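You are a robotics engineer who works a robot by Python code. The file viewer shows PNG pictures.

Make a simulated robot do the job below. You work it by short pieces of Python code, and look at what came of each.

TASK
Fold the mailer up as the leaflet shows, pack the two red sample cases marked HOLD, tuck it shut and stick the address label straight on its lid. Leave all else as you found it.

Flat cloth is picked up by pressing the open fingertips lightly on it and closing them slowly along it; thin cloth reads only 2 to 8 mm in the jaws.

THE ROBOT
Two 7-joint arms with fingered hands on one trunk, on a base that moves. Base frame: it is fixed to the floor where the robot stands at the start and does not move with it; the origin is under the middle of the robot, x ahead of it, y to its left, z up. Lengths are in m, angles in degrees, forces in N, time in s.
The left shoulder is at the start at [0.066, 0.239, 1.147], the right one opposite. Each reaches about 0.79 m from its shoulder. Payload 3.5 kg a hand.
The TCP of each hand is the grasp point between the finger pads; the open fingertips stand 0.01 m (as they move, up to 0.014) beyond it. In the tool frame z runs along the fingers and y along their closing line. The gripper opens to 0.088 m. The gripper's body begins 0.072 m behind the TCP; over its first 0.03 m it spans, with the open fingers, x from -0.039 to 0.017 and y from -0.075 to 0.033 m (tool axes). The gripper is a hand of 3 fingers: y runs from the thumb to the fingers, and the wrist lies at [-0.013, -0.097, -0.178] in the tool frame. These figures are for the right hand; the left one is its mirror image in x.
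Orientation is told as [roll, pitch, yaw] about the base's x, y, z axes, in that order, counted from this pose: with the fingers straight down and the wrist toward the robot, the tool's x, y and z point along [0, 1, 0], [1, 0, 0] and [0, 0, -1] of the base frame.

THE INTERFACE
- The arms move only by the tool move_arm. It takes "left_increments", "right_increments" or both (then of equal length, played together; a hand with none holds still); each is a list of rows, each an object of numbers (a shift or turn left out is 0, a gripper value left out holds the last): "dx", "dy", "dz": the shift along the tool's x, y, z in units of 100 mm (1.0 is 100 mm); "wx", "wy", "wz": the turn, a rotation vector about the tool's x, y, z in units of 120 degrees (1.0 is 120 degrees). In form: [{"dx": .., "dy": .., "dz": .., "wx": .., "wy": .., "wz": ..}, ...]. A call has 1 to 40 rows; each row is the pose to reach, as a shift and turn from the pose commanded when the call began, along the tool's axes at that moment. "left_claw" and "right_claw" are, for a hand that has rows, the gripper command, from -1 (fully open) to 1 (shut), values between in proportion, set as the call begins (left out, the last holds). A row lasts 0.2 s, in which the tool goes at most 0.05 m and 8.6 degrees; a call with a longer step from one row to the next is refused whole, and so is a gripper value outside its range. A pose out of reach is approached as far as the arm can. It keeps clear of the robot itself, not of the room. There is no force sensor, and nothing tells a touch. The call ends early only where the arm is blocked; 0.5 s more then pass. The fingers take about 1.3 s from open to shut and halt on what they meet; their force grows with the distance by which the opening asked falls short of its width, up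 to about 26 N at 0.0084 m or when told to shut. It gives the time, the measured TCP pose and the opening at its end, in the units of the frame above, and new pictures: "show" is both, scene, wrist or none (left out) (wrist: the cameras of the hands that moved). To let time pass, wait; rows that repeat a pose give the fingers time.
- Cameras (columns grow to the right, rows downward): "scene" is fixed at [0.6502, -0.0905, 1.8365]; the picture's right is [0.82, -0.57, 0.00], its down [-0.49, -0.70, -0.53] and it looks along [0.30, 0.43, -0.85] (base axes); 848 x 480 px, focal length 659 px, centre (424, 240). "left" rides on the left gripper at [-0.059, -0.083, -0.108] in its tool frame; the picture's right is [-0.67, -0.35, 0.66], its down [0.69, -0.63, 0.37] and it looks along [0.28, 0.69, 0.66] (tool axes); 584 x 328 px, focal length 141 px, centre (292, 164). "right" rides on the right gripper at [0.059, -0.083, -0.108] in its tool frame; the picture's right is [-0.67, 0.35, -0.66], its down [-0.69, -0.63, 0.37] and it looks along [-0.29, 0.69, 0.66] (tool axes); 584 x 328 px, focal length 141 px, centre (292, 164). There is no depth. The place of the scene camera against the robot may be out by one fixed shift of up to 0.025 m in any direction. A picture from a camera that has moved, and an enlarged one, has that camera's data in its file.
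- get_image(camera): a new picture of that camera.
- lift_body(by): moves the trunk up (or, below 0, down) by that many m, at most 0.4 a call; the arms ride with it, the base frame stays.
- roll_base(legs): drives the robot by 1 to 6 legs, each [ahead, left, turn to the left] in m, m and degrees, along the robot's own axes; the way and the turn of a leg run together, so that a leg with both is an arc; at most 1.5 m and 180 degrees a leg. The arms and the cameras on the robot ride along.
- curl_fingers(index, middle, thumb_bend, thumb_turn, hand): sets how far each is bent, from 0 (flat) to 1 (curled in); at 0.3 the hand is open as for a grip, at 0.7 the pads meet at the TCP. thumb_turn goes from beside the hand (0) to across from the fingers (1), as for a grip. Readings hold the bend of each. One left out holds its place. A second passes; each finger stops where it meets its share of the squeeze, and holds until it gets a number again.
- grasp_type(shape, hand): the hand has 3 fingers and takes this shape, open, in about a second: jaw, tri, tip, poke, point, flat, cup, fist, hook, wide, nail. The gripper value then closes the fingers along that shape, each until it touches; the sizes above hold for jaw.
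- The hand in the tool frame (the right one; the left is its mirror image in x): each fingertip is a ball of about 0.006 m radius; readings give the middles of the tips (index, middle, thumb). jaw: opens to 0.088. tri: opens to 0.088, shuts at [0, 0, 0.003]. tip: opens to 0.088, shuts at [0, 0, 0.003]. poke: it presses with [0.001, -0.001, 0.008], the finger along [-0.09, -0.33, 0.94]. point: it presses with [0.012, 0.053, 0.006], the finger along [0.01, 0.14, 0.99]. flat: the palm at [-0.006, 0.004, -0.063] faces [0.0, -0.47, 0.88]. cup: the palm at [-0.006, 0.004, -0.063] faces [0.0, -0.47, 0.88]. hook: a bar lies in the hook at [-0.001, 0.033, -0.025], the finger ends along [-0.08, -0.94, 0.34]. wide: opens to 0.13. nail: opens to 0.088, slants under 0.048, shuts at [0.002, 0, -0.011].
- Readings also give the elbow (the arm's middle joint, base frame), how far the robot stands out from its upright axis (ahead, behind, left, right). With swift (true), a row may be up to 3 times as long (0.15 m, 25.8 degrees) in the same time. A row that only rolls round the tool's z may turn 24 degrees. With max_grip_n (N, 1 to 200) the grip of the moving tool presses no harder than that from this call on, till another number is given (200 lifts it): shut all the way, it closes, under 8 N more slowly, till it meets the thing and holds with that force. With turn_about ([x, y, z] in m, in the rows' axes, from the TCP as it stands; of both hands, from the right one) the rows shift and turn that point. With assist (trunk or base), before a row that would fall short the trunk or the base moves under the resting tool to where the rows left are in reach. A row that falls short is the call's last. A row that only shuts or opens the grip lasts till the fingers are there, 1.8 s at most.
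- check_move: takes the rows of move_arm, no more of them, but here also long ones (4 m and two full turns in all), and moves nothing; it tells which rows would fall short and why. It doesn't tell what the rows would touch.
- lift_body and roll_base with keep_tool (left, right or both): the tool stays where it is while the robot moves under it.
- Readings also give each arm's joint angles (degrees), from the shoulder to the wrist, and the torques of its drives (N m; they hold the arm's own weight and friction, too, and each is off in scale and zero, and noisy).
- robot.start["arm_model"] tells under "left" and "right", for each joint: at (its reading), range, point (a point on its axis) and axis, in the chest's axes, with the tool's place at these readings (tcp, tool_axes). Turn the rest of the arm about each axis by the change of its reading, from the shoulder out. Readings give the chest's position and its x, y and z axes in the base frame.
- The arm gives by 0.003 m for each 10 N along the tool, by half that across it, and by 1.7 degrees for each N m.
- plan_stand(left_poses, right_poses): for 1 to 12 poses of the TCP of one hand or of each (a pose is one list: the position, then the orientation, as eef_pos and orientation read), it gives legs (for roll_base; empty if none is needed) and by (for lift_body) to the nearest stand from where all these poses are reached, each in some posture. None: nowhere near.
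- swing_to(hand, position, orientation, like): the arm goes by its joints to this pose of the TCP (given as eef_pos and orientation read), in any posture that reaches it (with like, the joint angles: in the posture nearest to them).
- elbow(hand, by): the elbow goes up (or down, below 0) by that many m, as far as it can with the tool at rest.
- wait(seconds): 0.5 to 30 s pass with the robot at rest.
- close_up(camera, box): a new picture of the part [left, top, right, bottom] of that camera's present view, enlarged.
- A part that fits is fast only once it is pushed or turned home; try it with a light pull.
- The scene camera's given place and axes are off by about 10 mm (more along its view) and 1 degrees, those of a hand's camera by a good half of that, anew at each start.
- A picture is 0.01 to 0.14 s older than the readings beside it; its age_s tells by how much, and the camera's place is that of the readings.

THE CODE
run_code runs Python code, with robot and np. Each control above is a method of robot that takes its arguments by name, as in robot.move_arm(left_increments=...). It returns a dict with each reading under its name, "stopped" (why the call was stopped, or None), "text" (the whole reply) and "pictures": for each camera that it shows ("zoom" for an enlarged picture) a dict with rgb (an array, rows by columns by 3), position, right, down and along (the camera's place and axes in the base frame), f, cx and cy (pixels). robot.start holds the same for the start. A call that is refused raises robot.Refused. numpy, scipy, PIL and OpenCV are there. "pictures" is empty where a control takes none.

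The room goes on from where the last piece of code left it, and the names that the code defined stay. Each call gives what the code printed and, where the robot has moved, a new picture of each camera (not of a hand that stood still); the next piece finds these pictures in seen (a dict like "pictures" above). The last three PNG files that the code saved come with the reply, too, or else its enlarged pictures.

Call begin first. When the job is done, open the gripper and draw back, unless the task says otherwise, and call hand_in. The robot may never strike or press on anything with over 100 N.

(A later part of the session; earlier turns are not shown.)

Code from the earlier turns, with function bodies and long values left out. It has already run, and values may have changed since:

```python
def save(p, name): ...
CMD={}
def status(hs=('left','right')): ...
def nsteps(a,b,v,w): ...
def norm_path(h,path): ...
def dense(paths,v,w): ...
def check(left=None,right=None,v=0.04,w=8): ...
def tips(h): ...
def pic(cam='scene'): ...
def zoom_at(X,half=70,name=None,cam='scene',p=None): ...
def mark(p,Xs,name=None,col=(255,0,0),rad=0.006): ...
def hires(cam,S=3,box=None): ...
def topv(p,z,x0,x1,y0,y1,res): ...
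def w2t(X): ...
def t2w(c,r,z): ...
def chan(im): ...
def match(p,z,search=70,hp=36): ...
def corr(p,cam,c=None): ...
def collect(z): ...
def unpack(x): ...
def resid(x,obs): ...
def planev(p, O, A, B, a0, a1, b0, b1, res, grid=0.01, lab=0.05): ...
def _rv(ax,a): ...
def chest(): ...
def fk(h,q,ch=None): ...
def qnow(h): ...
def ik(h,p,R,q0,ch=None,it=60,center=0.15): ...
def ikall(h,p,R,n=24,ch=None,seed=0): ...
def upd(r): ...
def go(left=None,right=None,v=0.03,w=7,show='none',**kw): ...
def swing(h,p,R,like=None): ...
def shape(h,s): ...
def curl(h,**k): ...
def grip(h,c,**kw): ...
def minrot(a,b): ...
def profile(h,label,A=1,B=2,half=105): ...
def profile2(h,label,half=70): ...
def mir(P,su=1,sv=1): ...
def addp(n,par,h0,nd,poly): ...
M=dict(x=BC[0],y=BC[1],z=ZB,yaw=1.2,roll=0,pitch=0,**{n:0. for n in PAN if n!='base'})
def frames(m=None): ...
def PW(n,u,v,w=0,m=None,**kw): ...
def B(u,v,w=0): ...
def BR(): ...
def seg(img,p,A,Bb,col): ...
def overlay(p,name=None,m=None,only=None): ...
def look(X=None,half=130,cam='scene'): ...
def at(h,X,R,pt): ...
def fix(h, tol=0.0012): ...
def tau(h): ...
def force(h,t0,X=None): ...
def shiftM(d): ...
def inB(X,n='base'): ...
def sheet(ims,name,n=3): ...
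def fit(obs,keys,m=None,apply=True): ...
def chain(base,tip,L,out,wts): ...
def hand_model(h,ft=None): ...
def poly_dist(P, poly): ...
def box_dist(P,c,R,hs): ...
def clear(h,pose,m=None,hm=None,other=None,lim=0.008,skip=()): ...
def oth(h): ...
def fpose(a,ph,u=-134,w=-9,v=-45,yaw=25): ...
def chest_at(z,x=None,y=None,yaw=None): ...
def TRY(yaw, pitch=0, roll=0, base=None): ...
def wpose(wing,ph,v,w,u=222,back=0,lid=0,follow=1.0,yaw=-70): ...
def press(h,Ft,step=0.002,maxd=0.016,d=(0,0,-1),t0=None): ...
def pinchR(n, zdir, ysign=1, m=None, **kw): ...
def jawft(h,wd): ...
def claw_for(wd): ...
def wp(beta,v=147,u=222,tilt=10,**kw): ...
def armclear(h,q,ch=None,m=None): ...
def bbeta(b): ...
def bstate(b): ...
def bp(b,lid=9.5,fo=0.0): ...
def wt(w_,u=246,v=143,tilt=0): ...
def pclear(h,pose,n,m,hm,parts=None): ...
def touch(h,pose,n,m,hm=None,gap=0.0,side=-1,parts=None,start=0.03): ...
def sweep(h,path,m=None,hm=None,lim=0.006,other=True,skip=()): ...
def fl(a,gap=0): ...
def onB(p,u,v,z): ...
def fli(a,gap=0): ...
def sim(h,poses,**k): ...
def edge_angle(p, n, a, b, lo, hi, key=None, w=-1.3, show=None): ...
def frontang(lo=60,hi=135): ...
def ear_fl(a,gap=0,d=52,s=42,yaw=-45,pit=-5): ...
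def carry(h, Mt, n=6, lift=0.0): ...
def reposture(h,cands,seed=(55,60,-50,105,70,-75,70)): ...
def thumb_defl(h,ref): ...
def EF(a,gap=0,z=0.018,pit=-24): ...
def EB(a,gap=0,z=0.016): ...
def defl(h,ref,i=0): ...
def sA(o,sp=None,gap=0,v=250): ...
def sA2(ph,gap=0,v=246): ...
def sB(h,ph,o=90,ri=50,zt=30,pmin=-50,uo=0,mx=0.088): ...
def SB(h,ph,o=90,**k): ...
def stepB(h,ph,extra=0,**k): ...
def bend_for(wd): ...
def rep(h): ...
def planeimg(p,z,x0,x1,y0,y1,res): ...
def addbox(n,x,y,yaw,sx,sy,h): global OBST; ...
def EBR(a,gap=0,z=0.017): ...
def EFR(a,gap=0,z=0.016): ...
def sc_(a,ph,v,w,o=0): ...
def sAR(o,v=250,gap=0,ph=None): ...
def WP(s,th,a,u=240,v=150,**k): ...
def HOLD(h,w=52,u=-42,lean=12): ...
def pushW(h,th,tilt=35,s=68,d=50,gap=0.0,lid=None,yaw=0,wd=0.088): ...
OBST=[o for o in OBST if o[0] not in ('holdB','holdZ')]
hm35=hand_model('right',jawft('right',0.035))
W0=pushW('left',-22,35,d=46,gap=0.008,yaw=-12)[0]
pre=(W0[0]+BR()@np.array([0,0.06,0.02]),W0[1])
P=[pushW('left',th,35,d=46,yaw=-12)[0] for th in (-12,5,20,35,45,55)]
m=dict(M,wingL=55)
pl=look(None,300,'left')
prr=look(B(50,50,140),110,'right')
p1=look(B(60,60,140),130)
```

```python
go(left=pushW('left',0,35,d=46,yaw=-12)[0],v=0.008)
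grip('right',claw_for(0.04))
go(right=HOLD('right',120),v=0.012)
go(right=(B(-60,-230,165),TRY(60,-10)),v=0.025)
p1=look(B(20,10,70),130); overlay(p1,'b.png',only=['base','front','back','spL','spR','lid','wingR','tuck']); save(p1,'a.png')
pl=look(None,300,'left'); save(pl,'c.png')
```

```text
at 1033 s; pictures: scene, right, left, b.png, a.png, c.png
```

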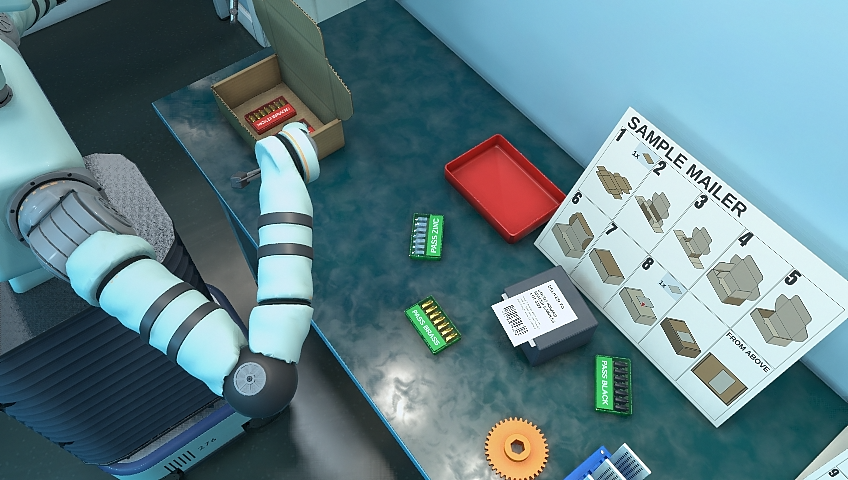

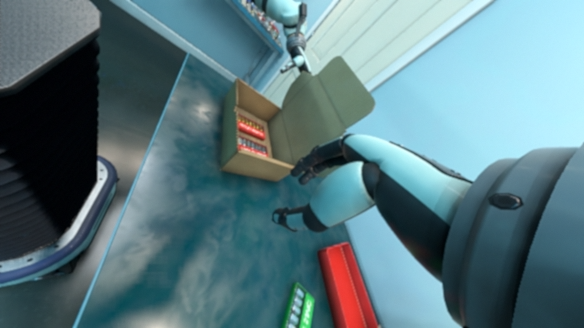

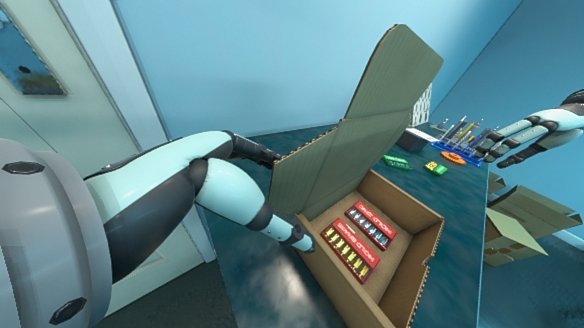

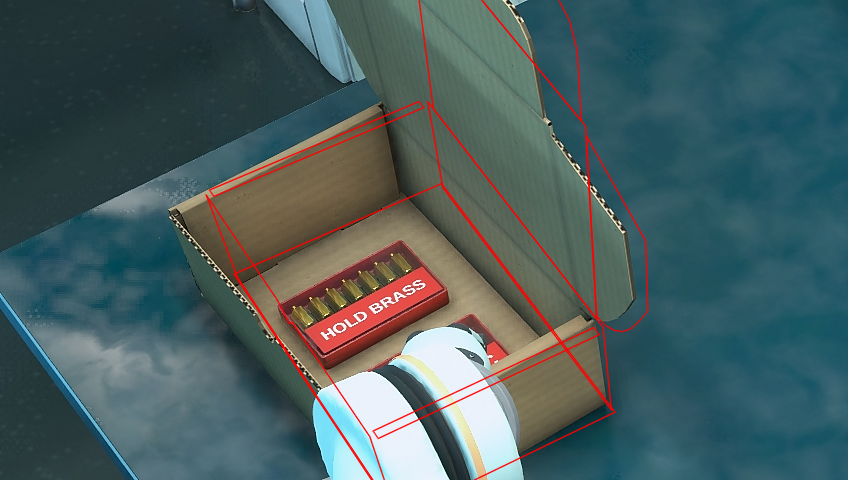

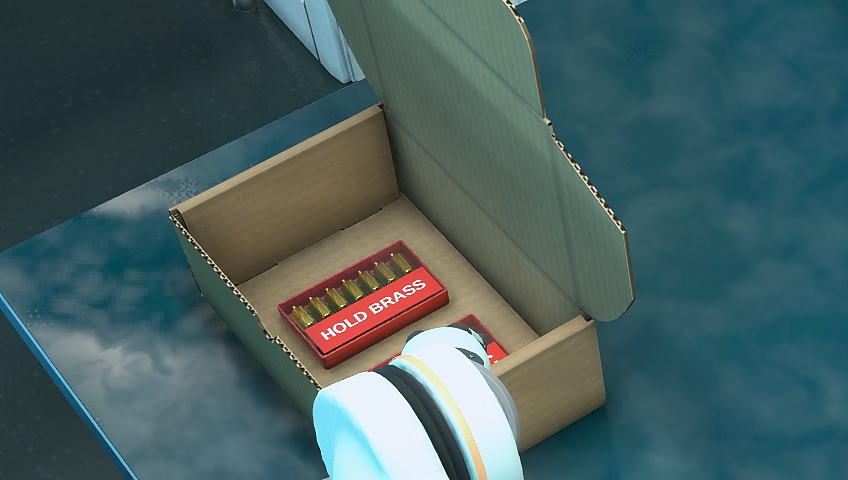

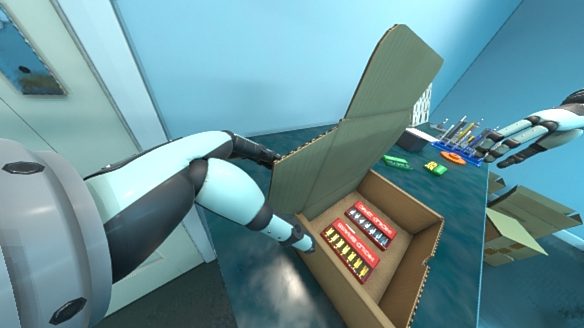

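```python
obs=[(p1,'front',(-147.5,112.7,-1.3),(171,216)),(p1,'base',(-39.5,108.5),(263,272)),(p1,'base',(39.5,108.5),(362,219)),(p1,'outR',(75.5,-116,-2.6),(605,402)),(p1,'outR',(75.5,-189.5,-2.6),(595,320)),(p1,'outL',(-75.5,189.5,-2.6),(169,210)),(p1,'outL',(75.5,189.5,-2.6),(381,103)),(p1,'wingR',(263,-169,-1.3),(625,233)),(p1,'lid',(292,-105,-1.3),(548,121)),(p1,'front',(-137,0,-1.3),(271,338)),(pl,'wingL',(263,169),(273,164)),(pl,'wingL',(285.5,105),(343,121))]
fit(obs,['x','y','yaw','lid','wingR','wingL'])
addbox('cB',*B(0,38)[:2],M['yaw'],0.092,0.055,0.017); addbox('cZ',*B(0,-42)[:2],M['yaw'],0.092,0.055,0.017)
print(onB(p1,278,305,13),onB(p1,402,239,13),onB(p1,449,291,13),onB(p1,471,315,13))
hp=(B(0,-42,9),TRY(90))
print(sweep('right',[(B(-4,-42,115),TRY(90)),hp],hm=hand_model('right',jawft('right',0.07))))
print(clear('right',hp,dict(M,lid=20),hand_model('right',jawft('right',0.07)),lim=0.02))
for yw in (90,70,55):
  for pt in (0,-15):
    print(yw,pt,clear('right',(B(-15,-42,9),TRY(yw,pt)),dict(M,lid=20),hand_model('right',jawft('right',0.07)),lim=0.012))
```

```text
{'x': 0.9461, 'y': 0.8089, 'yaw': 2.6, 'lid': 3.7, 'wingR': 0.9, 'wingL': -1.5} res mm [ 0.6 -0.9 -4.1  1.3  0.2 -0.5  1.4 -0.1  0.   0.2 -0.1 -0.7 -0.  -1.4 -0.4 -0.8  0.9  1.4  0.2 -1.3  3.3 -2.7 -1.9  3.3]
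[-46.2  64.7  13. ] [44.8 64.3 13. ] [44.   7.9 13. ] [ 43.7 -17.6  13. ]
{'index>cB': (3.4, 1), 'indexTip>cB': (5.5, 1), 'middle>cB': (-1.1, 1), 'middleTip>cB': (5.5, 1), 'index>base': (5.0, 1), 'indexTip>base': (0.0, 1), 'middle>base': (4.0, 1), 'middleTip>base': (0.0, 1), 'thumbTip>base': (1.0, 1), 'indexTip>table': (4.2, 1), 'middleTip>table': (4.2, 1), 'thumbTip>table': (5.2, 1), 'thumb>cZ': (5.5, 1)}
{'index>base': 5.0, 'indexTip>base': 0.0, 'middle>base': 4.0, 'middleTip>base': 0.0, 'thumb>base': 6.7, 'thumbTip>base': 1.0, 'wrist>lid': -10.7, 'flange>lid': 7.1, 'wrist>tuck': -4.3, 'wrist>wingR': -27.9, 'flange>wingR': 9.6, 'thumb>inR': 19.0, 'thumbTip>inR': 18.3, 'index>table': 9.2, 'indexTip>table': 4.2, 'middle>table': 8.2, 'middleTip>table': 4.2, 'thumb>table': 10.9, 'thumbTip>table': 5.2, 'index>cB': 3.4, 'indexTip>cB': 5.5, 'middle>cB': -1.1, 'middleTip>cB': 5.5, 'index>cZ': 8.4, 'indexTip>cZ': 7.5, 'middle>cZ': 10.4, 'middleTip>cZ': 7.5, 'thumb>cZ': 5.5, 'thumbTip>cZ': 7.5}
90 0 {'index>base': 5.0, 'indexTip>base': 0.0, 'middle>base': 4.0, 'middleTip>base': 0.0, 'thumb>base': 6.7, 'thumbTip>base': 1.0, 'wrist>lid': -0.9, 'wrist>tuck': 3.4, 'wrist>wingR': -13.2, 'index>table': 9.2, 'indexTip>table': 4.2, 'middle>table': 8.2, 'middleTip>table': 4.2, 'thumb>table': 10.9, 'thumbTip>table': 5.2, 'index>cB': 3.4, 'indexTip>cB': 5.5, 'middle>cB': -1.1, 'middleTip>cB': 5.5, 'index>cZ': 8.4, 'indexTip>cZ': 7.5, 'middle>cZ': 10.4, 'middleTip>cZ': 7.5, 'thumb>cZ': 5.5, 'thumbTip>cZ': 7.5}
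90 -15 {'indexTip>base': 10.7, 'middleTip>base': 10.7, 'thumb>base': -3.7, 'thumbTip>base': -5.5, 'wrist>wingR': -3.0, 'palm>outR': 7.1, 'palm>spR': 3.6, 'thumb>spR': 10.0, 'palm>inR': 4.1, 'thumb>inR': 9.1, 'thumb>table': 0.5, 'thumbTip>table': -5.3, 'index>cB': 9.1, 'indexTip>cB': 6.7, 'middle>cB': 7.2, 'middleTip>cB': 6.7, 'index>cZ': 9.4, 'indexTip>cZ': 7.5, 'middle>cZ': 11.0, 'middleTip>cZ': 7.5, 'thumb>cZ': 5.3, 'thumbTip>cZ': 5.6}
70 0 {'index>base': 5.0, 'indexTip>base': 0.0, 'middle>base': 4.0, 'middleTip>base': 0.0, 'thumb>base': 6.7, 'thumbTip>base': 1.0, 'index>table': 9.2, 'indexTip>table': 4.2, 'middle>table': 8.2, 'middleTip>table': 4.2, 'thumb>table': 10.9, 'thumbTip>table': 5.2, 'index>cB': 4.0, 'indexTip>cB': 6.3, 'middle>cB': 3.6, 'middleTip>cB': 11.1, 'index>cZ': 7.6, 'indexTip>cZ': 6.7, 'middle>cZ': 4.7, 'middleTip>cZ': 1.9, 'thumb>cZ': 3.1, 'thumbTip>cZ': 5.0}
70 -15 {'indexTip>base': 10.7, 'middleTip>base': 10.7, 'thumb>base': -3.7, 'thumbTip>base': -5.5, 'palm>feR': 10.5, 'flange>outR': 10.3, 'palm>outR': 7.3, 'flange>spR': 10.0, 'palm>spR': 3.7, 'palm>inR': 4.2, 'thumb>table': 0.5, 'thumbTip>table': -5.3, 'index>cB': 9.6, 'indexTip>cB': 7.4, 'middle>cB': 11.8, 'index>cZ': 8.9, 'indexTip>cZ': 6.8, 'middle>cZ': 6.6, 'middleTip>cZ': 2.3, 'thumb>cZ': 2.8, 'thumbTip>cZ': 3.2}
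55 0 {'index>base': 5.0, 'indexTip>base': 0.0, 'middle>base': 4.0, 'middleTip>base': 0.0, 'thumb>base': 6.7, 'thumbTip>base': 1.0, 'index>table': 9.2, 'indexTip>table': 4.2, 'middle>table': 8.2, 'middleTip>table': 4.2, 'thumb>table': 10.9, 'thumbTip>table': 5.2, 'index>cB': 7.7, 'indexTip>cB': 10.0, 'middle>cB': 10.9, 'index>cZ': 3.8, 'indexTip>cZ': 3.0, 'middle>cZ': -2.8, 'middleTip>cZ': -5.1, 'thumb>cZ': -1.8, 'thumbTip>cZ': 0.1}
55 -15 {'indexTip>base': 10.7, 'middleTip>base': 10.7, 'thumb>base': -3.7, 'thumbTip>base': -5.5, 'flange>front': 9.8, 'flange>feR': 10.7, 'palm>feR': 11.9, 'flange>outR': 6.0, 'palm>outR': 10.3, 'flange>spR': 5.8, 'palm>spR': 5.7, 'flange>inR': 9.2, 'palm>inR': 6.0, 'thumb>table': 0.5, 'thumbTip>table': -5.3, 'indexTip>cB': 11.0, 'index>cZ': 6.3, 'indexTip>cZ': 3.3, 'middle>cZ': 2.9, 'middleTip>cZ': -2.1, 'thumb>cZ': -2.1, 'thumbTip>cZ': -1.5}
at 1033 s; pictures: none, as the robot has not moved
```

```python
addbox('cB',*B(-0.5,36.5)[:2],M['yaw'],0.092,0.056,0.017); addbox('cZ',*B(-1.5,-45)[:2],M['yaw'],0.092,0.056,0.017)
h='right'; hm=hand_model(h,jawft(h,0.088))
for yw in (0,10,20):
    hp=(B(6,-4,9),TRY(yw))
    print(yw,{k:v for k,v in clear(h,hp,dict(M,lid=20),hm,lim=0.012).items() if 'table' not in k and 'base' not in k})
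    pth=[(B(-40,-100,150),TRY(40)),(B(-8,-4,100),TRY(yw)),(B(4,-4,50),TRY(yw)),hp]
    print({k:v for k,v in sweep(h,pth,hm=hm).items() if 'table' not in k and 'base' not in k}); mg,Q=sim(h,pth); print(np.round(Q))
print(check(right=pth))
```

```text
0 {'indexTip>back': 11.7, 'middle>back': 5.1, 'middleTip>back': 11.7, 'index>cB': 5.4, 'indexTip>cB': 6.9, 'thumb>cB': 5.6, 'thumbTip>cB': 6.5, 'middle>cZ': 8.0, 'middleTip>cZ': 6.2, 'thumb>cZ': 6.6, 'thumbTip>cZ': 7.0}
{'middle>back': (5.1, 3), 'middleTip>cZ': (5.9, 3), 'index>cB': (5.4, 3), 'thumb>cB': (5.6, 3)}
right worst margin 8 at pose 0 [ 45.  78. -17. 136. 105. -73.  33.] end [  85.   30.  -79.  108.   71. -106.  130.]
[[  75.   59.  -47.  130.   94.  -92.   71.]
 [  95.   34.  -74.  114.   89. -115.  135.]
 [  90.   32.  -77.  111.   79. -109.  131.]
 [  85.   30.  -79.  108.   71. -106.  130.]]
10 {'middle>back': 4.4, 'middleTip>back': 10.9, 'index>cB': 1.6, 'indexTip>cB': 2.9, 'middle>cB': 11.9, 'middleTip>cB': 11.0, 'middleTip>cZ': 11.8, 'thumb>cZ': -1.7, 'thumbTip>cZ': -1.7}
{'middle>back': (4.4, 3), 'indexTip>cB': (2.5, 3), 'thumbTip>cZ': (-1.7, 3), 'index>cB': (1.6, 3), 'thumb>cZ': (-1.7, 3)}
right worst margin 8 at pose 0 [ 45.  78. -17. 136. 105. -73.  33.] end [  79.   32.  -74.  109.   66. -100.  114.]
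[[  75.   59.  -47.  130.   94.  -92.   71.]
 [  90.   36.  -69.  116.   84. -110.  120.]
 [  84.   34.  -72.  112.   74. -104.  116.]
 [  79.   32.  -74.  109.   66. -100.  114.]]
20 {'middle>back': 5.5, 'middleTip>back': 11.7, 'index>cB': -1.4, 'indexTip>cB': -0.2, 'middle>cB': 6.7, 'middleTip>cB': 5.2, 'thumb>cZ': -6.1, 'thumbTip>cZ': -10.1}
{'indexTip>cB': (-0.6, 3), 'thumbTip>cZ': (-10.1, 3), 'index>cB': (-1.4, 3), 'middleTip>cB': (4.9, 3), 'thumb>cZ': (-6.1, 3), 'middle>back': (5.5, 3)}
right worst margin 8 at pose 0 [ 45.  78. -17. 136. 105. -73.  33.] end [ 75.  34. -70. 110.  63. -93.  98.]
[[  75.   59.  -47.  130.   94.  -92.   71.]
 [  85.   37.  -65.  117.   80. -104.  105.]
 [  80.   35.  -68.  113.   71.  -98.  101.]
 [  75.   34.  -70.  110.   63.  -93.   98.]]
every row is in reach
right fingertips at the last pose, as now bent (base frame): [[0.973, 0.821, 0.813], [0.978, 0.808, 0.813], [0.926, 0.796, 0.813]]
at 1033 s; pictures: scene
```

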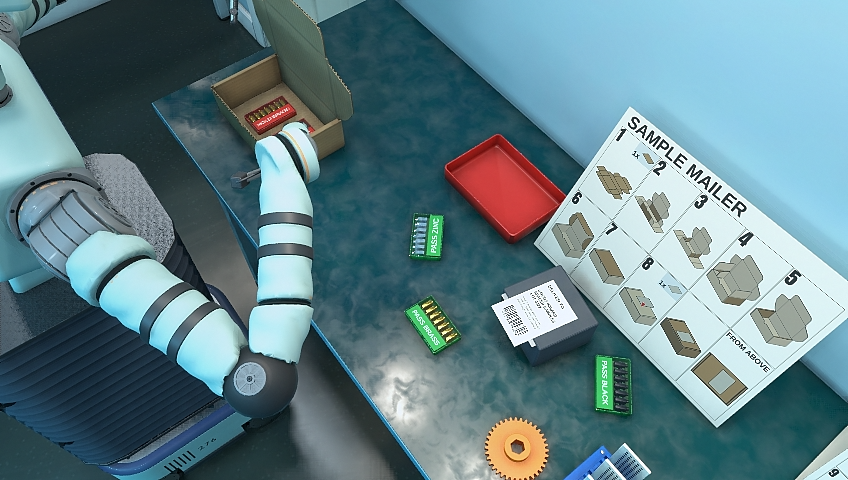

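```python
h='right'
go(right=[(B(-40,-100,150),TRY(40)),(B(-8,-4,100),TRY(0))],v=0.025,w=6,right_claw=-1,max_grip_n=200); fix(h)
go(right=[(B(4,-4,50),TRY(0)),(B(6,-4,24),TRY(0))],v=0.012); fix(h,0.0008); rep(h)
pl=look(B(0,0,10),70,'left'); save(pl,'a.png')
go(right=(B(6,-4,11),TRY(0)),v=0.005); rep(h)
press(h,13); status([h]); rep(h)
```

```text
[0.3, 0.3, 0.34, 0.98] 0.0829 [[55.6, 1.5, 22.3], [55.0, -12.1, 19.7], [-44.2, -3.7, 22.9]] [ 0.1  0.8 -0.1]
[0.3, 0.3, 0.34, 0.98] 0.0829 [[55.1, 2.8, 10.5], [54.6, -10.8, 7.9], [-44.7, -2.4, 11.1]] [-0.4  2.1  1.1]
right pressed 12.0 F [-2.1 -3.  14.4] err [0.5 3.3 6.4] tips [[56.1, 3.9, 4.7], [55.8, -11.1, 3.9], [-43.7, -1.2, 3.4]]
right pos [0.9528 0.8085 0.8111] ori [0.0, -1.3, 2.5] w 0.082 err mm [0.5 3.3 6.4] deg [ 0.1 -1.3 -0.1] 
   q [79.2, 28.5, -74.8, 108.1, 68.2, -111.0, 128.5] elbow [0.8463, 0.506, 1.0014]
[0.3, 0.3, 0.34, 0.97] 0.082 [[56.1, 3.9, 4.7], [55.8, -11.1, 3.9], [-43.7, -1.2, 3.4]] [0.5 3.3 6.4]
at 1044 s; pictures: scene, right, a.png
```

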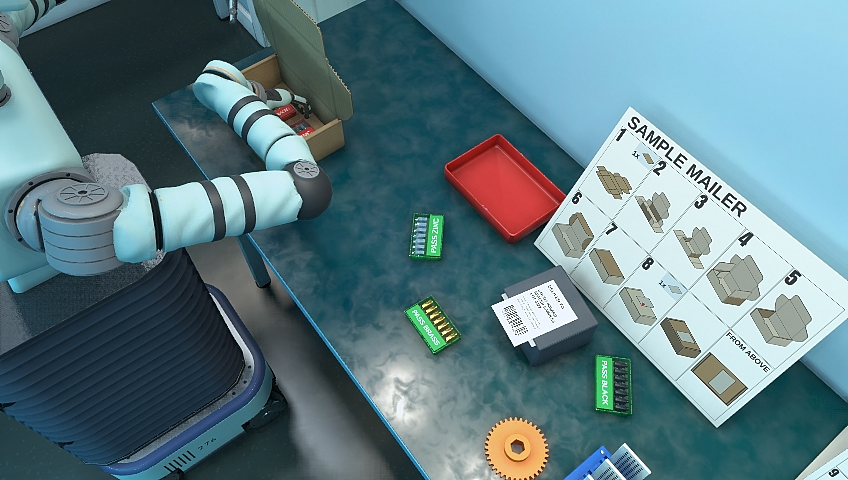

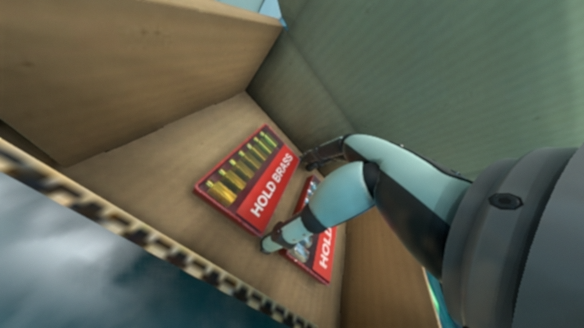

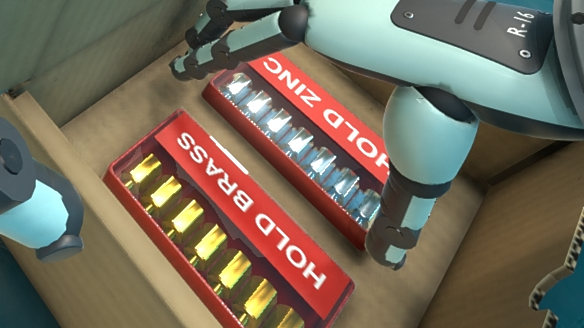

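```python
def PWs(h,ths,lids): return [pushW(h,th,30,s=64,d=48,yaw=-12,lid=l)[0] for th,l in zip(ths,lids)]
P=PWs('left',(-8,5,20,35,45,55),(2,4,8,10,10,10))
print(inB(CMD['left'][0]),[inB(p[0]).tolist() for p in P]); print(sweep('left',P,skip=('wingL',),lim=0.015))
go(left=P,v=0.006); rep('left')
m=dict(M,wingL=55,lid=10)
pl=look(None,300,'left'); overlay(pl,'a.png',m,only=['wingL','lid','tuck','front','spL'])
p1=look(B(60,60,140),130); overlay(p1,'b.png',m,only=['wingL','lid','tuck','wingR','spR'])
```

```text
[ 73.  152.1 142.5] [[47.1, 162.8, 139.4], [30.8, 165.6, 139.5], [14.1, 165.3, 138.2], [0.3, 162.0, 136.1], [-6.9, 158.3, 135.1], [-13.4, 153.4, 134.2]]
{}
[0.32, 0.3, 0.29, 0.97] 0.0852 [[32.5, 141.5, 138.3], [34.5, 146.1, 125.0], [-65.2, 163.5, 133.3]] [-1.4  0.5  0. ]
at 1049 s; pictures: scene, right, left, a.png, b.png
```

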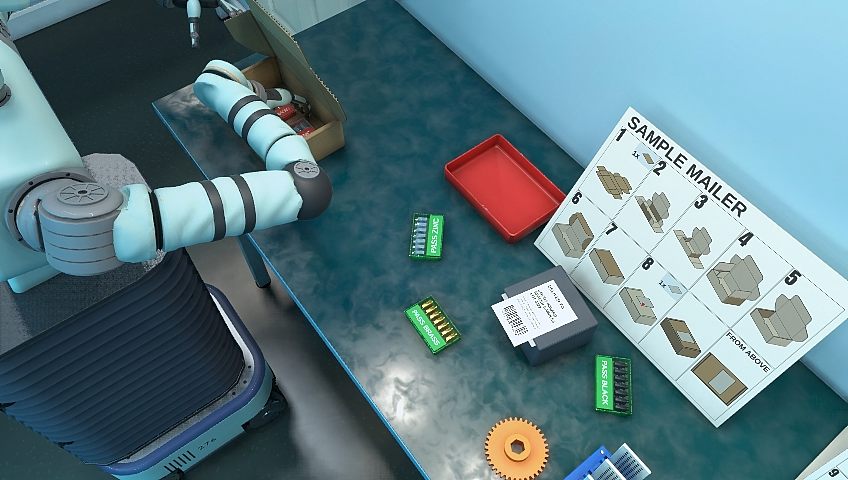

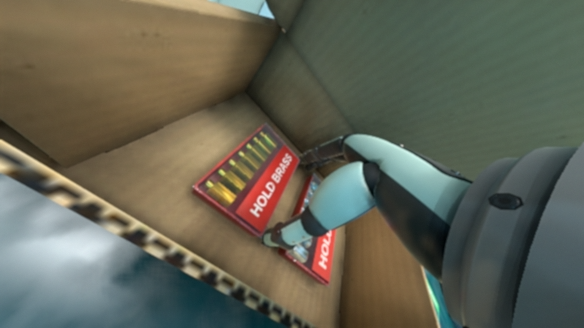

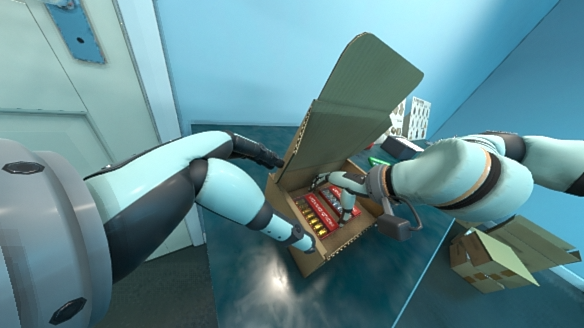

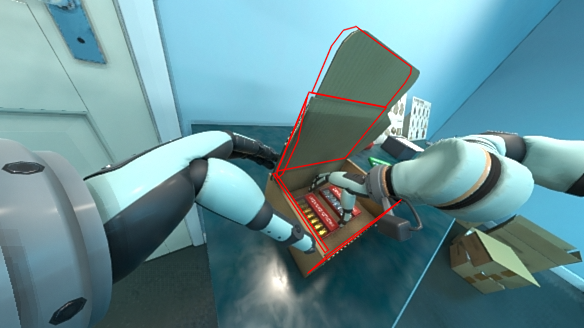

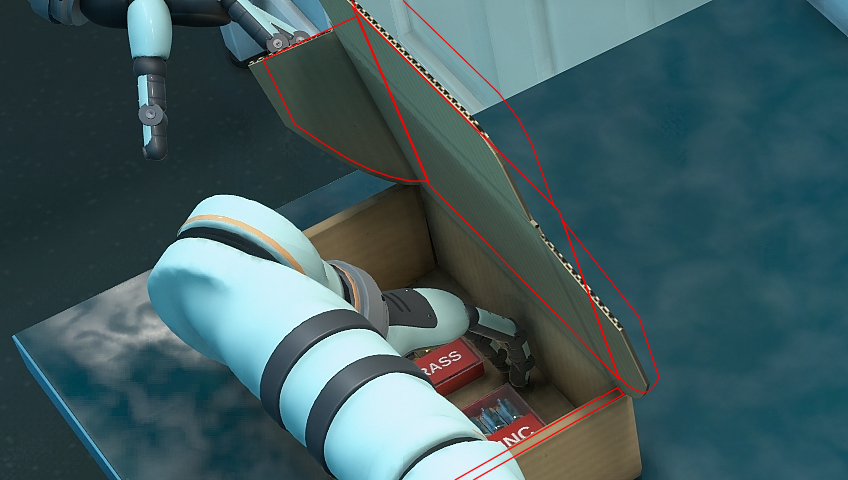

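```python
P=PWs('left',(65,75,83,90),(9,8,7,6))
go(left=P,v=0.004); rep('left')
m=dict(M,wingL=90,lid=8)
p1=look(B(40,60,120),110); overlay(p1,'b.png',m,only=['wingL','lid','tuck','wingR','spR','spL']); save(p1,'a.png')
pl=look(B(30,100,130),110,'left'); save(pl,'c.png')
```

```text
[0.39, 0.3, 0.33, 0.97] 0.0846 [[15.3, 115.5, 140.2], [27.5, 121.4, 128.8], [-72.3, 138.8, 137.1]] [2.3 0.8 2.1]
at 1055 s; pictures: scene, left, b.png, a.png, c.png
```

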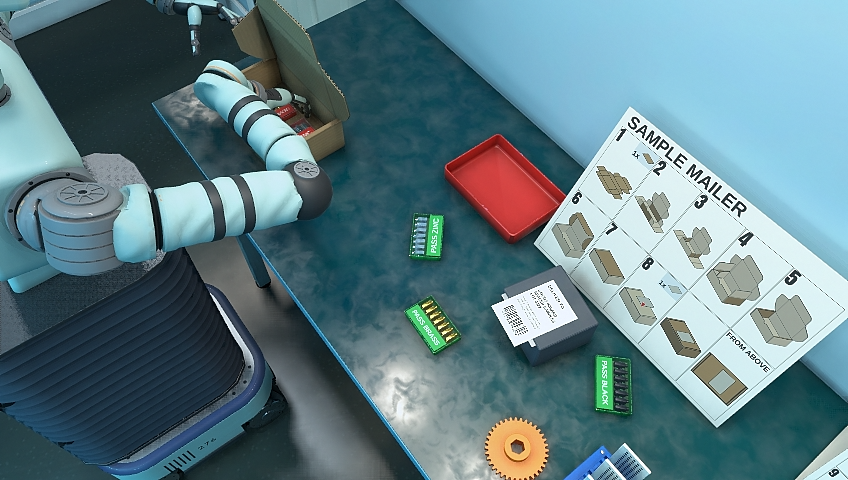

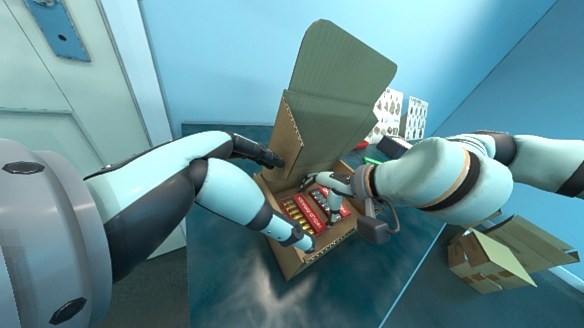

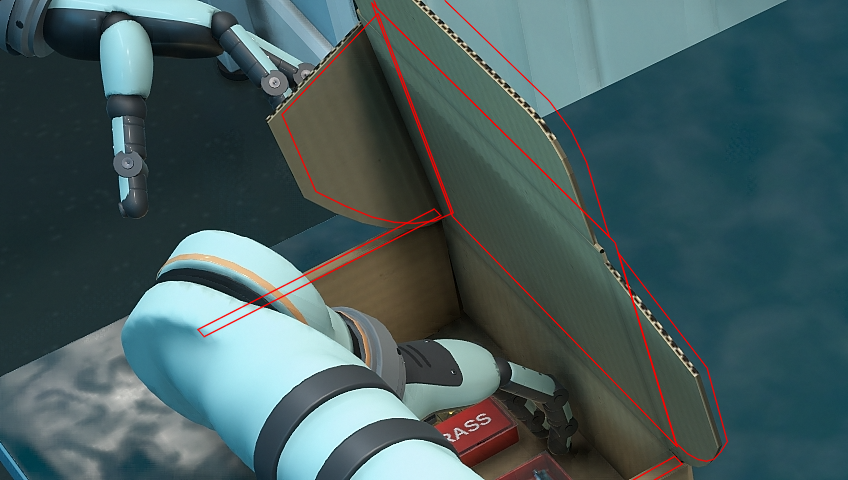

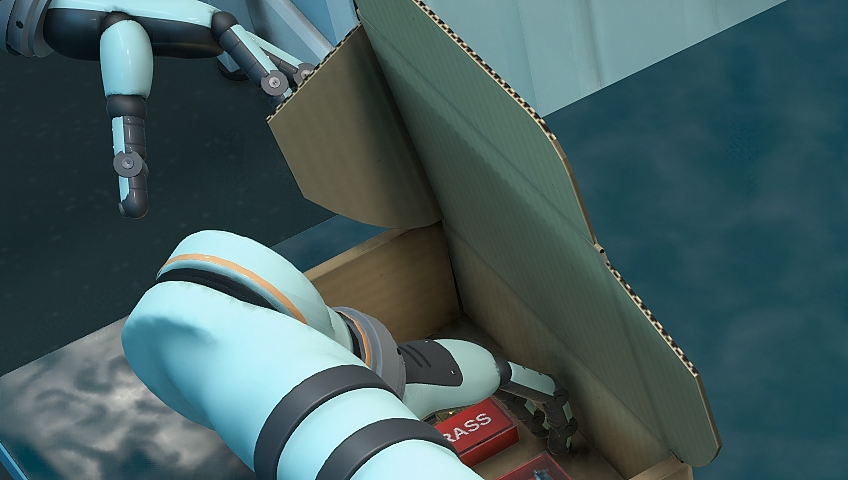

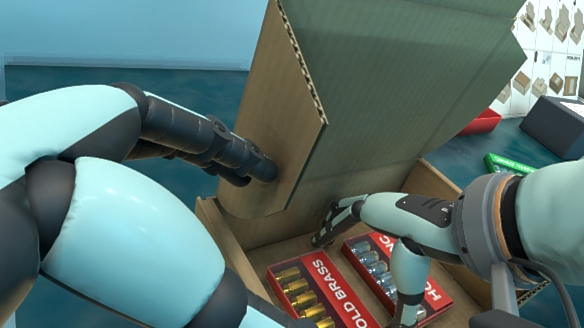

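```python
obs=[(p1,'wingL',(263,169,-1.3),(268,120)),(p1,'wingL',(211,169,0),(304,198)),(p1,'wingL',(285.5,105,-1.3),(361,23)),(p1,'wingR',(263,-169,-1.3),(698,376)),(p1,'lid',(292,-105,-1.3),(601,250)),(p1,'inL',(71.5,196,-2.6),(441,221)),(p1,'inL',(68.5,267.7,-2.6),(460,316)),(p1,'outR',(75.5,-189.5,-2.6),(692,465)),
(pl,'wingL',(263,169,-1.3),(326,123)),(pl,'wingL',(211,169,-2.6),(285,208)),(pl,'outL',(75.5,189.5,-2.6),(196,198))]
fit(obs,['x','y','yaw','lid','wingL','wingR'],m=dict(M,wingL=85,lid=10),apply=True)
print(inB(tips('left')))
```

```text
{'x': 0.9452, 'y': 0.8092, 'yaw': 2.8, 'lid': 11.1, 'wingL': 86.1, 'wingR': 1.2} res mm [-1.1  0.4  0.9 -1.1  0.1 -1.2 -0.6 -0.8  0.6  0.1 -0.7 -2.2 -0.5  0.8 -1.3 -1.9  1.3  1.  -0.7 -0.1  4.  -2.8]
[[ 16.7 115.1 140.2]
 [ 28.9 121.  128.8]
 [-70.8 138.8 137.1]]
at 1055 s; pictures: none, as the robot has not moved
```

```python
go(left=(CMD['left'][0]+BR()@[0,-0.006,0],None),v=0.003); rep('left')
go(left=[(CMD['left'][0]+BR()@[0.012,0.03,0],None),(CMD['left'][0]+BR()@[0.0,0.08,0.02],None)],v=0.008)
M.update(wingL=55,lid=4)
go(right=(B(5,-3,25),TRY(0)),v=0.006)
pth=[(B(0,-4,60),TRY(0)),(B(-20,-4,105),TRY(0)),(B(-40,-120,150),TRY(35,-10))]
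print(sweep('right',pth)); go(right=pth,v=0.02)
p1=look(B(30,30,110),130); overlay(p1,'b.png',only=['wingL','lid','tuck','wingR','spR','spL']); save(p1,'a.png')
```

```text
[0.38, 0.3, 0.33, 0.97] 0.0844 [[17.2, 107.9, 140.7], [27.8, 113.6, 128.7], [-71.9, 131.5, 137.0]] [ 1.3 -0.6  2. ]
{}
at 1067 s; pictures: scene, right, left, b.png, a.png
```

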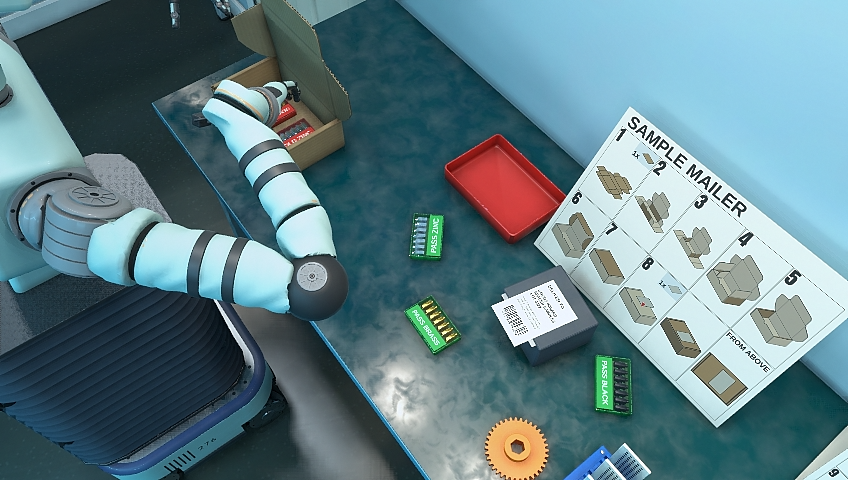

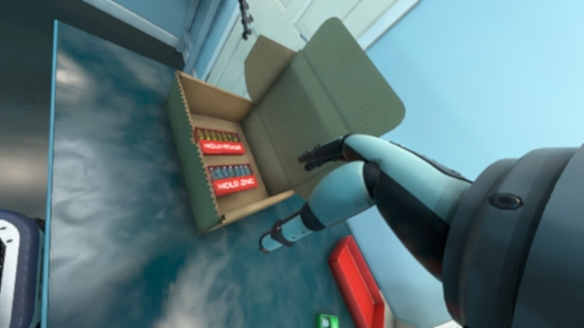

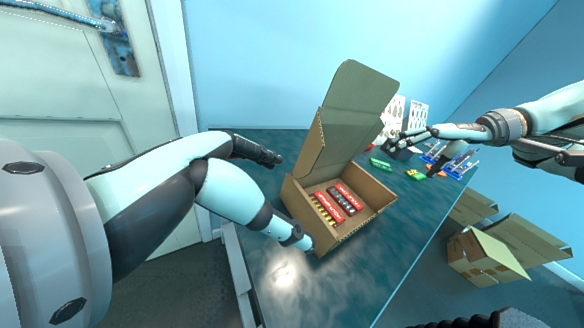

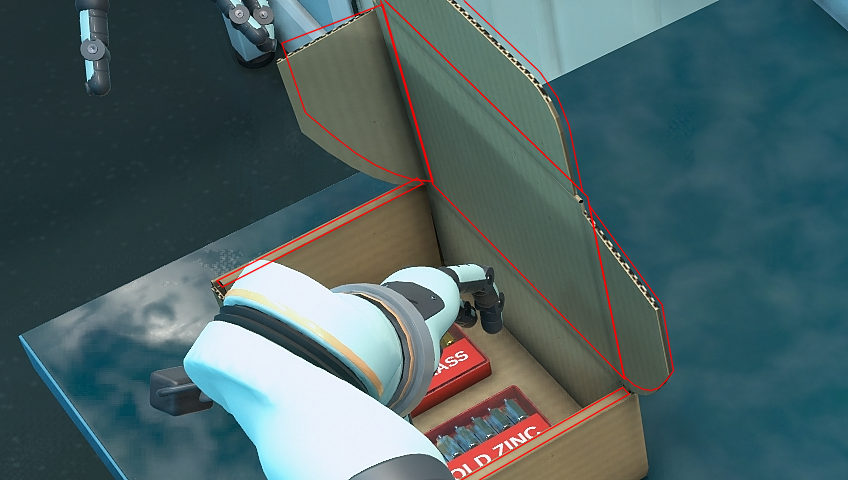

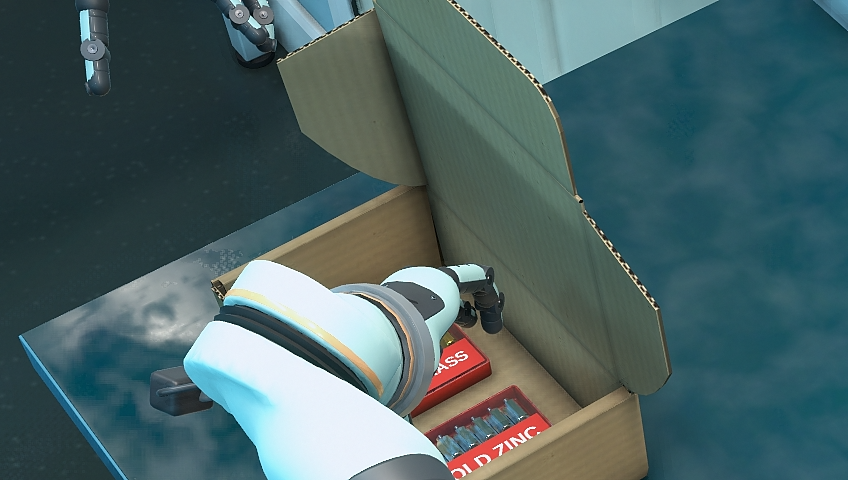

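```python
obs=[(p1,'wingL',(263,169,-1.3),(279,61)),(p1,'wingL',(211,169,0),(303,132)),(p1,'wingR',(263,-169,-1.3),(659,310)),(p1,'lid',(292,-105,-1.3),(581,201)),(p1,'inL',(71.5,196,-2.6),(424,186)),(p1,'outR',(75.5,-189.5,-2.6),(637,394)),(p1,'outL',(-75.5,189.5,-2.6),(212,281))]
fit(obs,['lid','wingL','wingR'])
flt=lambda d:{k:v for k,v in d.items() if 'table' not in k and 'base' not in k}
h='left'; hm=hand_model(h,jawft(h,0.045))
for yw,u,v in ((0,-10,85),(-12,-10,85),(-20,-10,85)):
    hp=(B(u,v,9),TRY(yw))
    print(yw,flt(clear(h,hp,dict(M,lid=20),hm,lim=0.012)))
    pth=[(B(-60,170,150),TRY(-30,-10)),(B(u-25,v,105),TRY(yw)),(B(u-10,v,50),TRY(yw)),hp]
    print(flt(sweep(h,pth,hm=hm))); mg,Q=sim(h,pth)
hpL=(B(-10,85,9),TRY(-12)); othL=(hm,hpL)
def TP(th,lid,v=-45,t=45,a=0):
    kw=dict(tuck=th,lid=lid)
    return (PW('tuck',292+t,v,-1.3,**kw),pinchR('tuck',(-np.cos(np.radians(a)),np.sin(np.radians(a))),ysign=-1,**kw))
for a in (0,25,45):
    st=((0,5),(20,-5),(45,-15),(75,-22),(103,-22))
    P=[TP(t,l,a=a) for t,l in st]
    q0,e,mg,_=ik('right',*P[0],qnow('right'),center=0.05)
    mg,Q=sim('right',P,q=q0); print(a,e,np.round(Q[0]),np.round(Q[2]))
    for (t,l),po in zip(st,P): print('   ',t,l,clear('right',po,dict(M,tuck=t,lid=l,wingR=63),hand_model('right',jawft('right',0.03)),othL,lim=0.02,skip=('tuck',)))
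```

```text
{'lid': 6.0, 'wingL': 66.0, 'wingR': 1.4} res mm [-1.   0.6  0.6 -0.6 -0.8 -1.3  0.4 -0.5  0.2 -1.1 -0.4 -1.4 -1.6  0.2]
0 {'middle>beL': 10.9, 'middleTip>beL': 11.9, 'palm>spL': 7.1, 'middle>spL': 8.0, 'palm>inL': 7.1, 'middle>inL': 6.3, 'middleTip>inL': 7.3, 'index>cB': 9.0, 'indexTip>cB': 9.8}
{}
left worst margin -26 at pose 0 [ 43.  86. -21. 144.  81. -74.  72.] end [  67.   51.  -67.  127.   68. -110.  125.]
-12 {'thumb>feL': 11.4, 'palm>spL': 8.4, 'thumb>spL': 7.4, 'palm>inL': 8.4, 'thumb>inL': 6.8, 'thumbTip>inL': 10.4, 'index>cB': 2.3, 'indexTip>cB': 4.0}
{'index>cB': (2.3, 3), 'indexTip>cB': (4.0, 3)}
left worst margin -26 at pose 0 [ 43.  86. -21. 144.  81. -74.  72.] end [  60.   52.  -60.  127.   63. -101.  104.]
-20 {'thumb>feL': 7.5, 'thumbTip>feL': 11.2, 'thumb>outL': 10.8, 'palm>spL': 9.6, 'thumb>spL': 3.8, 'palm>inL': 9.5, 'thumb>inL': 2.9, 'thumbTip>inL': 6.6, 'index>cB': -1.6, 'indexTip>cB': 0.4, 'middle>cB': 9.4}
{'thumb>inL': (2.9, 3), 'thumb>spL': (3.7, 3), 'indexTip>cB': (0.4, 3), 'index>cB': (-1.6, 3)}
left worst margin -26 at pose 0 [ 43.  86. -21. 144.  81. -74.  72.] end [ 57.  53. -56. 127.  62. -94.  91.]
right worst margin 25 at pose 3 [  95.   42.  -78.  119.   39. -115.  134.] end [  79.   36.  -82.  113.   -6. -118.  137.]
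0 1.1866313569511143e-06 [ 112.   45.  -68.  101.  103. -108.  112.] [ 106.   46.  -73.  112.   70. -106.  123.]
    0 5 {}
    20 -5 {}
    45 -15 {}
    75 -22 {}
    103 -22 {}
right worst margin 22 at pose 3 [ 68.  46. -51. 122.  13. -73. 109.] end [ 53.  40. -53. 115. -45. -57. 120.]
25 6.035262316332259e-07 [ 93.  51. -50. 109.  92. -92. 110.] [ 81.  49. -49. 117.  54. -83. 109.]
    0 5 {}
    20 -5 {}
    45 -15 {}
    75 -22 {}
    103 -22 {}
right worst margin 27 at pose 3 [ 57.  43. -33. 117.  33. -50.  89.] end [ 35.  21. -22. 107. -25.   2.  65.]
45 4.871320347070171e-07 [ 77.  52. -38. 113.  83. -76. 107.] [ 64.  46. -34. 116.  50. -60.  95.]
    0 5 {}
    20 -5 {}
    45 -15 {}
    75 -22 {}
    103 -22 {'flange>wingR': 12.9}
at 1067 s; pictures: none, as the robot has not moved
```

```python
h='left'; hm=hand_model(h,jawft(h,0.045)); print(inB(CMD[h][0]))
hp=(B(-10,85,9),TRY(-3))
for w0 in ((B(-30,190,115),TRY(-45,0)),(B(-40,170,105),TRY(-40,8))):
    pth=[w0,(B(-38,85,100),TRY(-25,5)),(B(-22,85,50),TRY(-5)),hp]
    print(flt(sweep(h,pth,hm=hm,lim=0.012))); mg,Q=sim(h,pth); print(np.round(Q))
print(check(left=pth))
h='right'
PWs=lambda h,ths,lids:[pushW(h,th,30,s=64,d=48,yaw=-12,lid=l)[0] for th,l in zip(ths,lids)]
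W0=pushW(h,-10,30,s=64,d=48,gap=0.008,yaw=-12)[0]; pre=(W0[0]+BR()@np.array([0,-0.06,0.02]),W0[1])
P=PWs(h,(0,10,20,35,45,55,65,75,83,90,96),(6,7,9,10,10,10,9,8,7,6,6))
pr_=[(B(-30,-220,160),TRY(40,-10)),pre,W0]
print(sweep(h,pr_)); mg,Q=sim(h,pr_+P); print(np.round(Q[1]),np.round(Q[-1])); print(check(right=pr_+P))
```

```text
[-22.7 202.4 155.9]
{'middle>wingL': (-5.2, 1), 'index>wingL': (11.1, 1), 'thumbTip>spL': (9.6, 2), 'thumbTip>inL': (9.1, 2), 'thumbTip>front': (11.3, 2), 'thumb>spL': (10.0, 2), 'thumb>inL': (9.5, 2), 'thumb>front': (11.3, 2), 'middle>inL': (8.1, 3), 'middleTip>inL': (8.8, 3), 'middle>spL': (9.0, 3), 'index>cB': (7.3, 3), 'indexTip>cB': (8.2, 3), 'palm>spL': (7.4, 3), 'palm>inL': (7.4, 3)}
left worst margin 9 at pose 1 [ 62.  66. -42. 135.  89. -94.  77.] end [  64.   51.  -64.  127.   66. -109.  119.]
[[  43.   78.  -23.  131.   99.  -76.   39.]
 [  70.   59.  -51.  133.   89. -104.   94.]
 [  69.   54.  -62.  132.   75. -113.  121.]
 [  64.   51.  -64.  127.   66. -109.  119.]]
{'middle>wingL': (-0.1, 1), 'thumbTip>spL': (9.6, 2), 'thumbTip>inL': (9.1, 2), 'thumbTip>front': (11.3, 2), 'thumb>spL': (10.0, 2), 'thumb>inL': (9.5, 2), 'thumb>front': (11.3, 2), 'middle>inL': (8.1, 3), 'middleTip>inL': (8.8, 3), 'middle>spL': (9.0, 3), 'index>cB': (7.3, 3), 'indexTip>cB': (8.2, 3), 'palm>spL': (7.4, 3), 'palm>inL': (7.4, 3)}
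left worst margin 10 at pose 1 [ 67.  65. -47. 134.  91. -97.  82.] end [  66.   51.  -66.  127.   66. -108.  120.]
[[  57.   75.  -37.  132.  100.  -87.   56.]
 [  72.   60.  -53.  133.   89. -102.   94.]
 [  70.   54.  -63.  132.   75. -112.  122.]
 [  66.   51.  -66.  127.   66. -108.  120.]]
every row is in reach
left fingertips at the last pose, as now bent (base frame): [[0.979, 0.888, 0.813], [0.983, 0.902, 0.813], [0.882, 0.892, 0.815]]
{}
right worst margin 5 at pose 0 [ 61.  73. -37. 139.  83. -76.  64.] end [ 36.  64. -26. 124.  97. -43.  65.]
[ 42.  68. -22. 100. 131. -54.  38.] [ 36.  64. -26. 124.  97. -43.  65.]
every row is in reach
right fingertips at the last pose, as now bent (base frame): [[0.973, 0.703, 0.945], [0.975, 0.697, 0.932], [0.878, 0.674, 0.941]]
at 1067 s; pictures: scene
```

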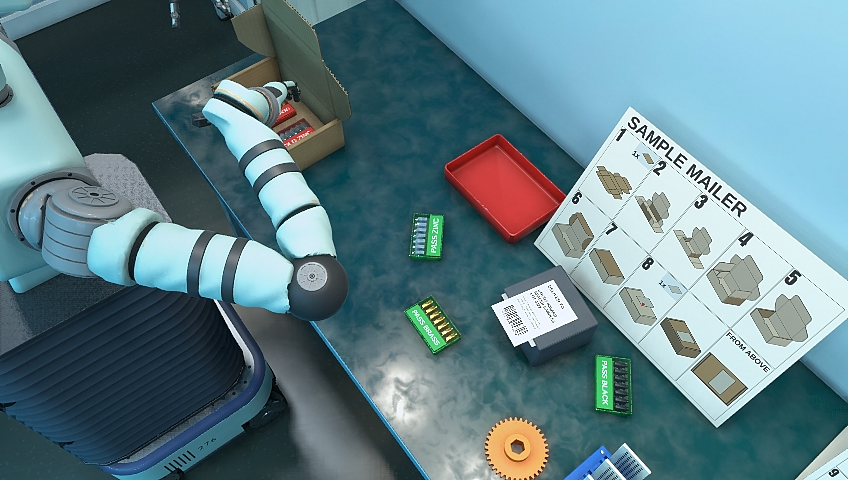

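```python
h='left'
pth=[(B(-55,180,110),TRY(-45,8)),(B(-52,90,100),TRY(-35,10)),(B(-36,85,85),TRY(-15,5)),(B(-22,85,50),TRY(-5)),(B(-10,85,24),TRY(-3))]
sw=flt(sweep(h,pth,hm=hm,lim=0.008,other=None)); print(sw); mg,Q=sim(h,pth)
assert mg>4 and min([v[0] for v in sw.values()]+[9])>3
pr_=[(B(-10,-230,160),TRY(50,-10)),pre]
print(sweep('right',pr_)); mg,Q=sim('right',pr_); assert mg>4
go(right=pr_,v=0.025,w=6)
go(left=pth[0],v=0.02,w=6,left_claw=claw_for(0.045)); go(left=pth[1:],v=0.012,w=4); fix(h,0.0008); rep(h)
go(left=(B(-10,85,11),TRY(-3)),v=0.005)
press(h,16); rep(h)
fix('right'); go(right=W0,v=0.012); fix('right'); rep('right')
pr2=look(None,300,'right'); overlay(pr2,'a.png',only=['wingL','lid','tuck','wingR','spR','spL'])
```

```text
{}
left worst margin 10 at pose 1 [ 59.  72. -38. 134. 100. -91.  60.] end [  69.   53.  -66.  128.   69. -108.  121.]
{}
right worst margin 8 at pose 0 [ 61.  74. -36. 136.  86. -72.  56.] end [ 43.  69. -23. 100. 132. -53.  38.]
[0.49, 0.49, 0.49, 1.0] 0.0463 [[18.0, 78.6, 22.2], [18.4, 92.6, 22.6], [-39.9, 86.7, 23.1]] [-0.8 -0.2  1.3]
left pressed 12.0 F [-2.4  2.  18.5] err [0.9 0.1 7.3] tips [[18.3, 78.4, 3.2], [18.7, 93.6, 3.1], [-39.3, 86.4, 4.6]]
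[0.5, 0.5, 0.5, 1.0] 0.0448 [[18.3, 78.4, 3.2], [18.7, 93.6, 3.1], [-39.3, 86.4, 4.6]] [0.9 0.1 7.3]
[0.3, 0.3, 0.3, 0.97] 0.0882 [[98.7, -145.9, 143.1], [100.4, -151.5, 131.0], [2.8, -171.0, 139.0]] [-0.5  0.5 -1.3]
at 1087 s; pictures: scene, right, left, a.png
```

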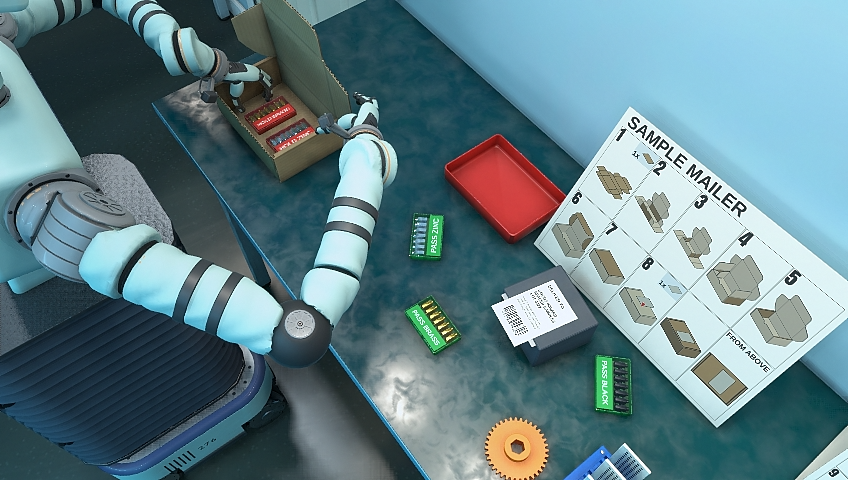

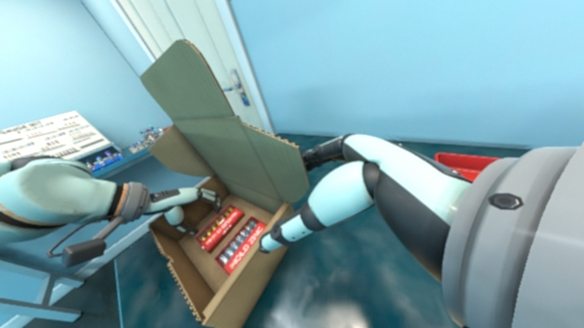

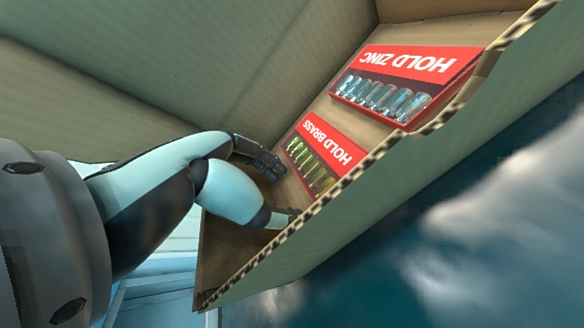

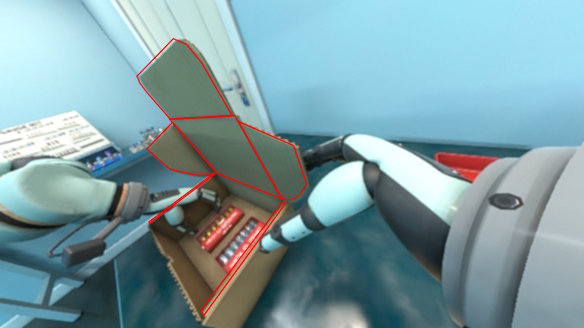

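```python
go(right=P[:6],v=0.005); rep('right')
m=dict(M,wingR=55,lid=12)
p1=look(B(40,-30,110),120); overlay(p1,'b.png',m,only=['wingL','lid','tuck','wingR','spR','spL'])
```

```text
[0.35, 0.3, 0.3, 0.97] 0.085 [[28.8, -140.6, 134.5], [34.5, -145.9, 122.3], [-63.3, -165.3, 131.3]] [-1.4 -1.4 -2. ]
at 1091 s; pictures: scene, right, b.png
```

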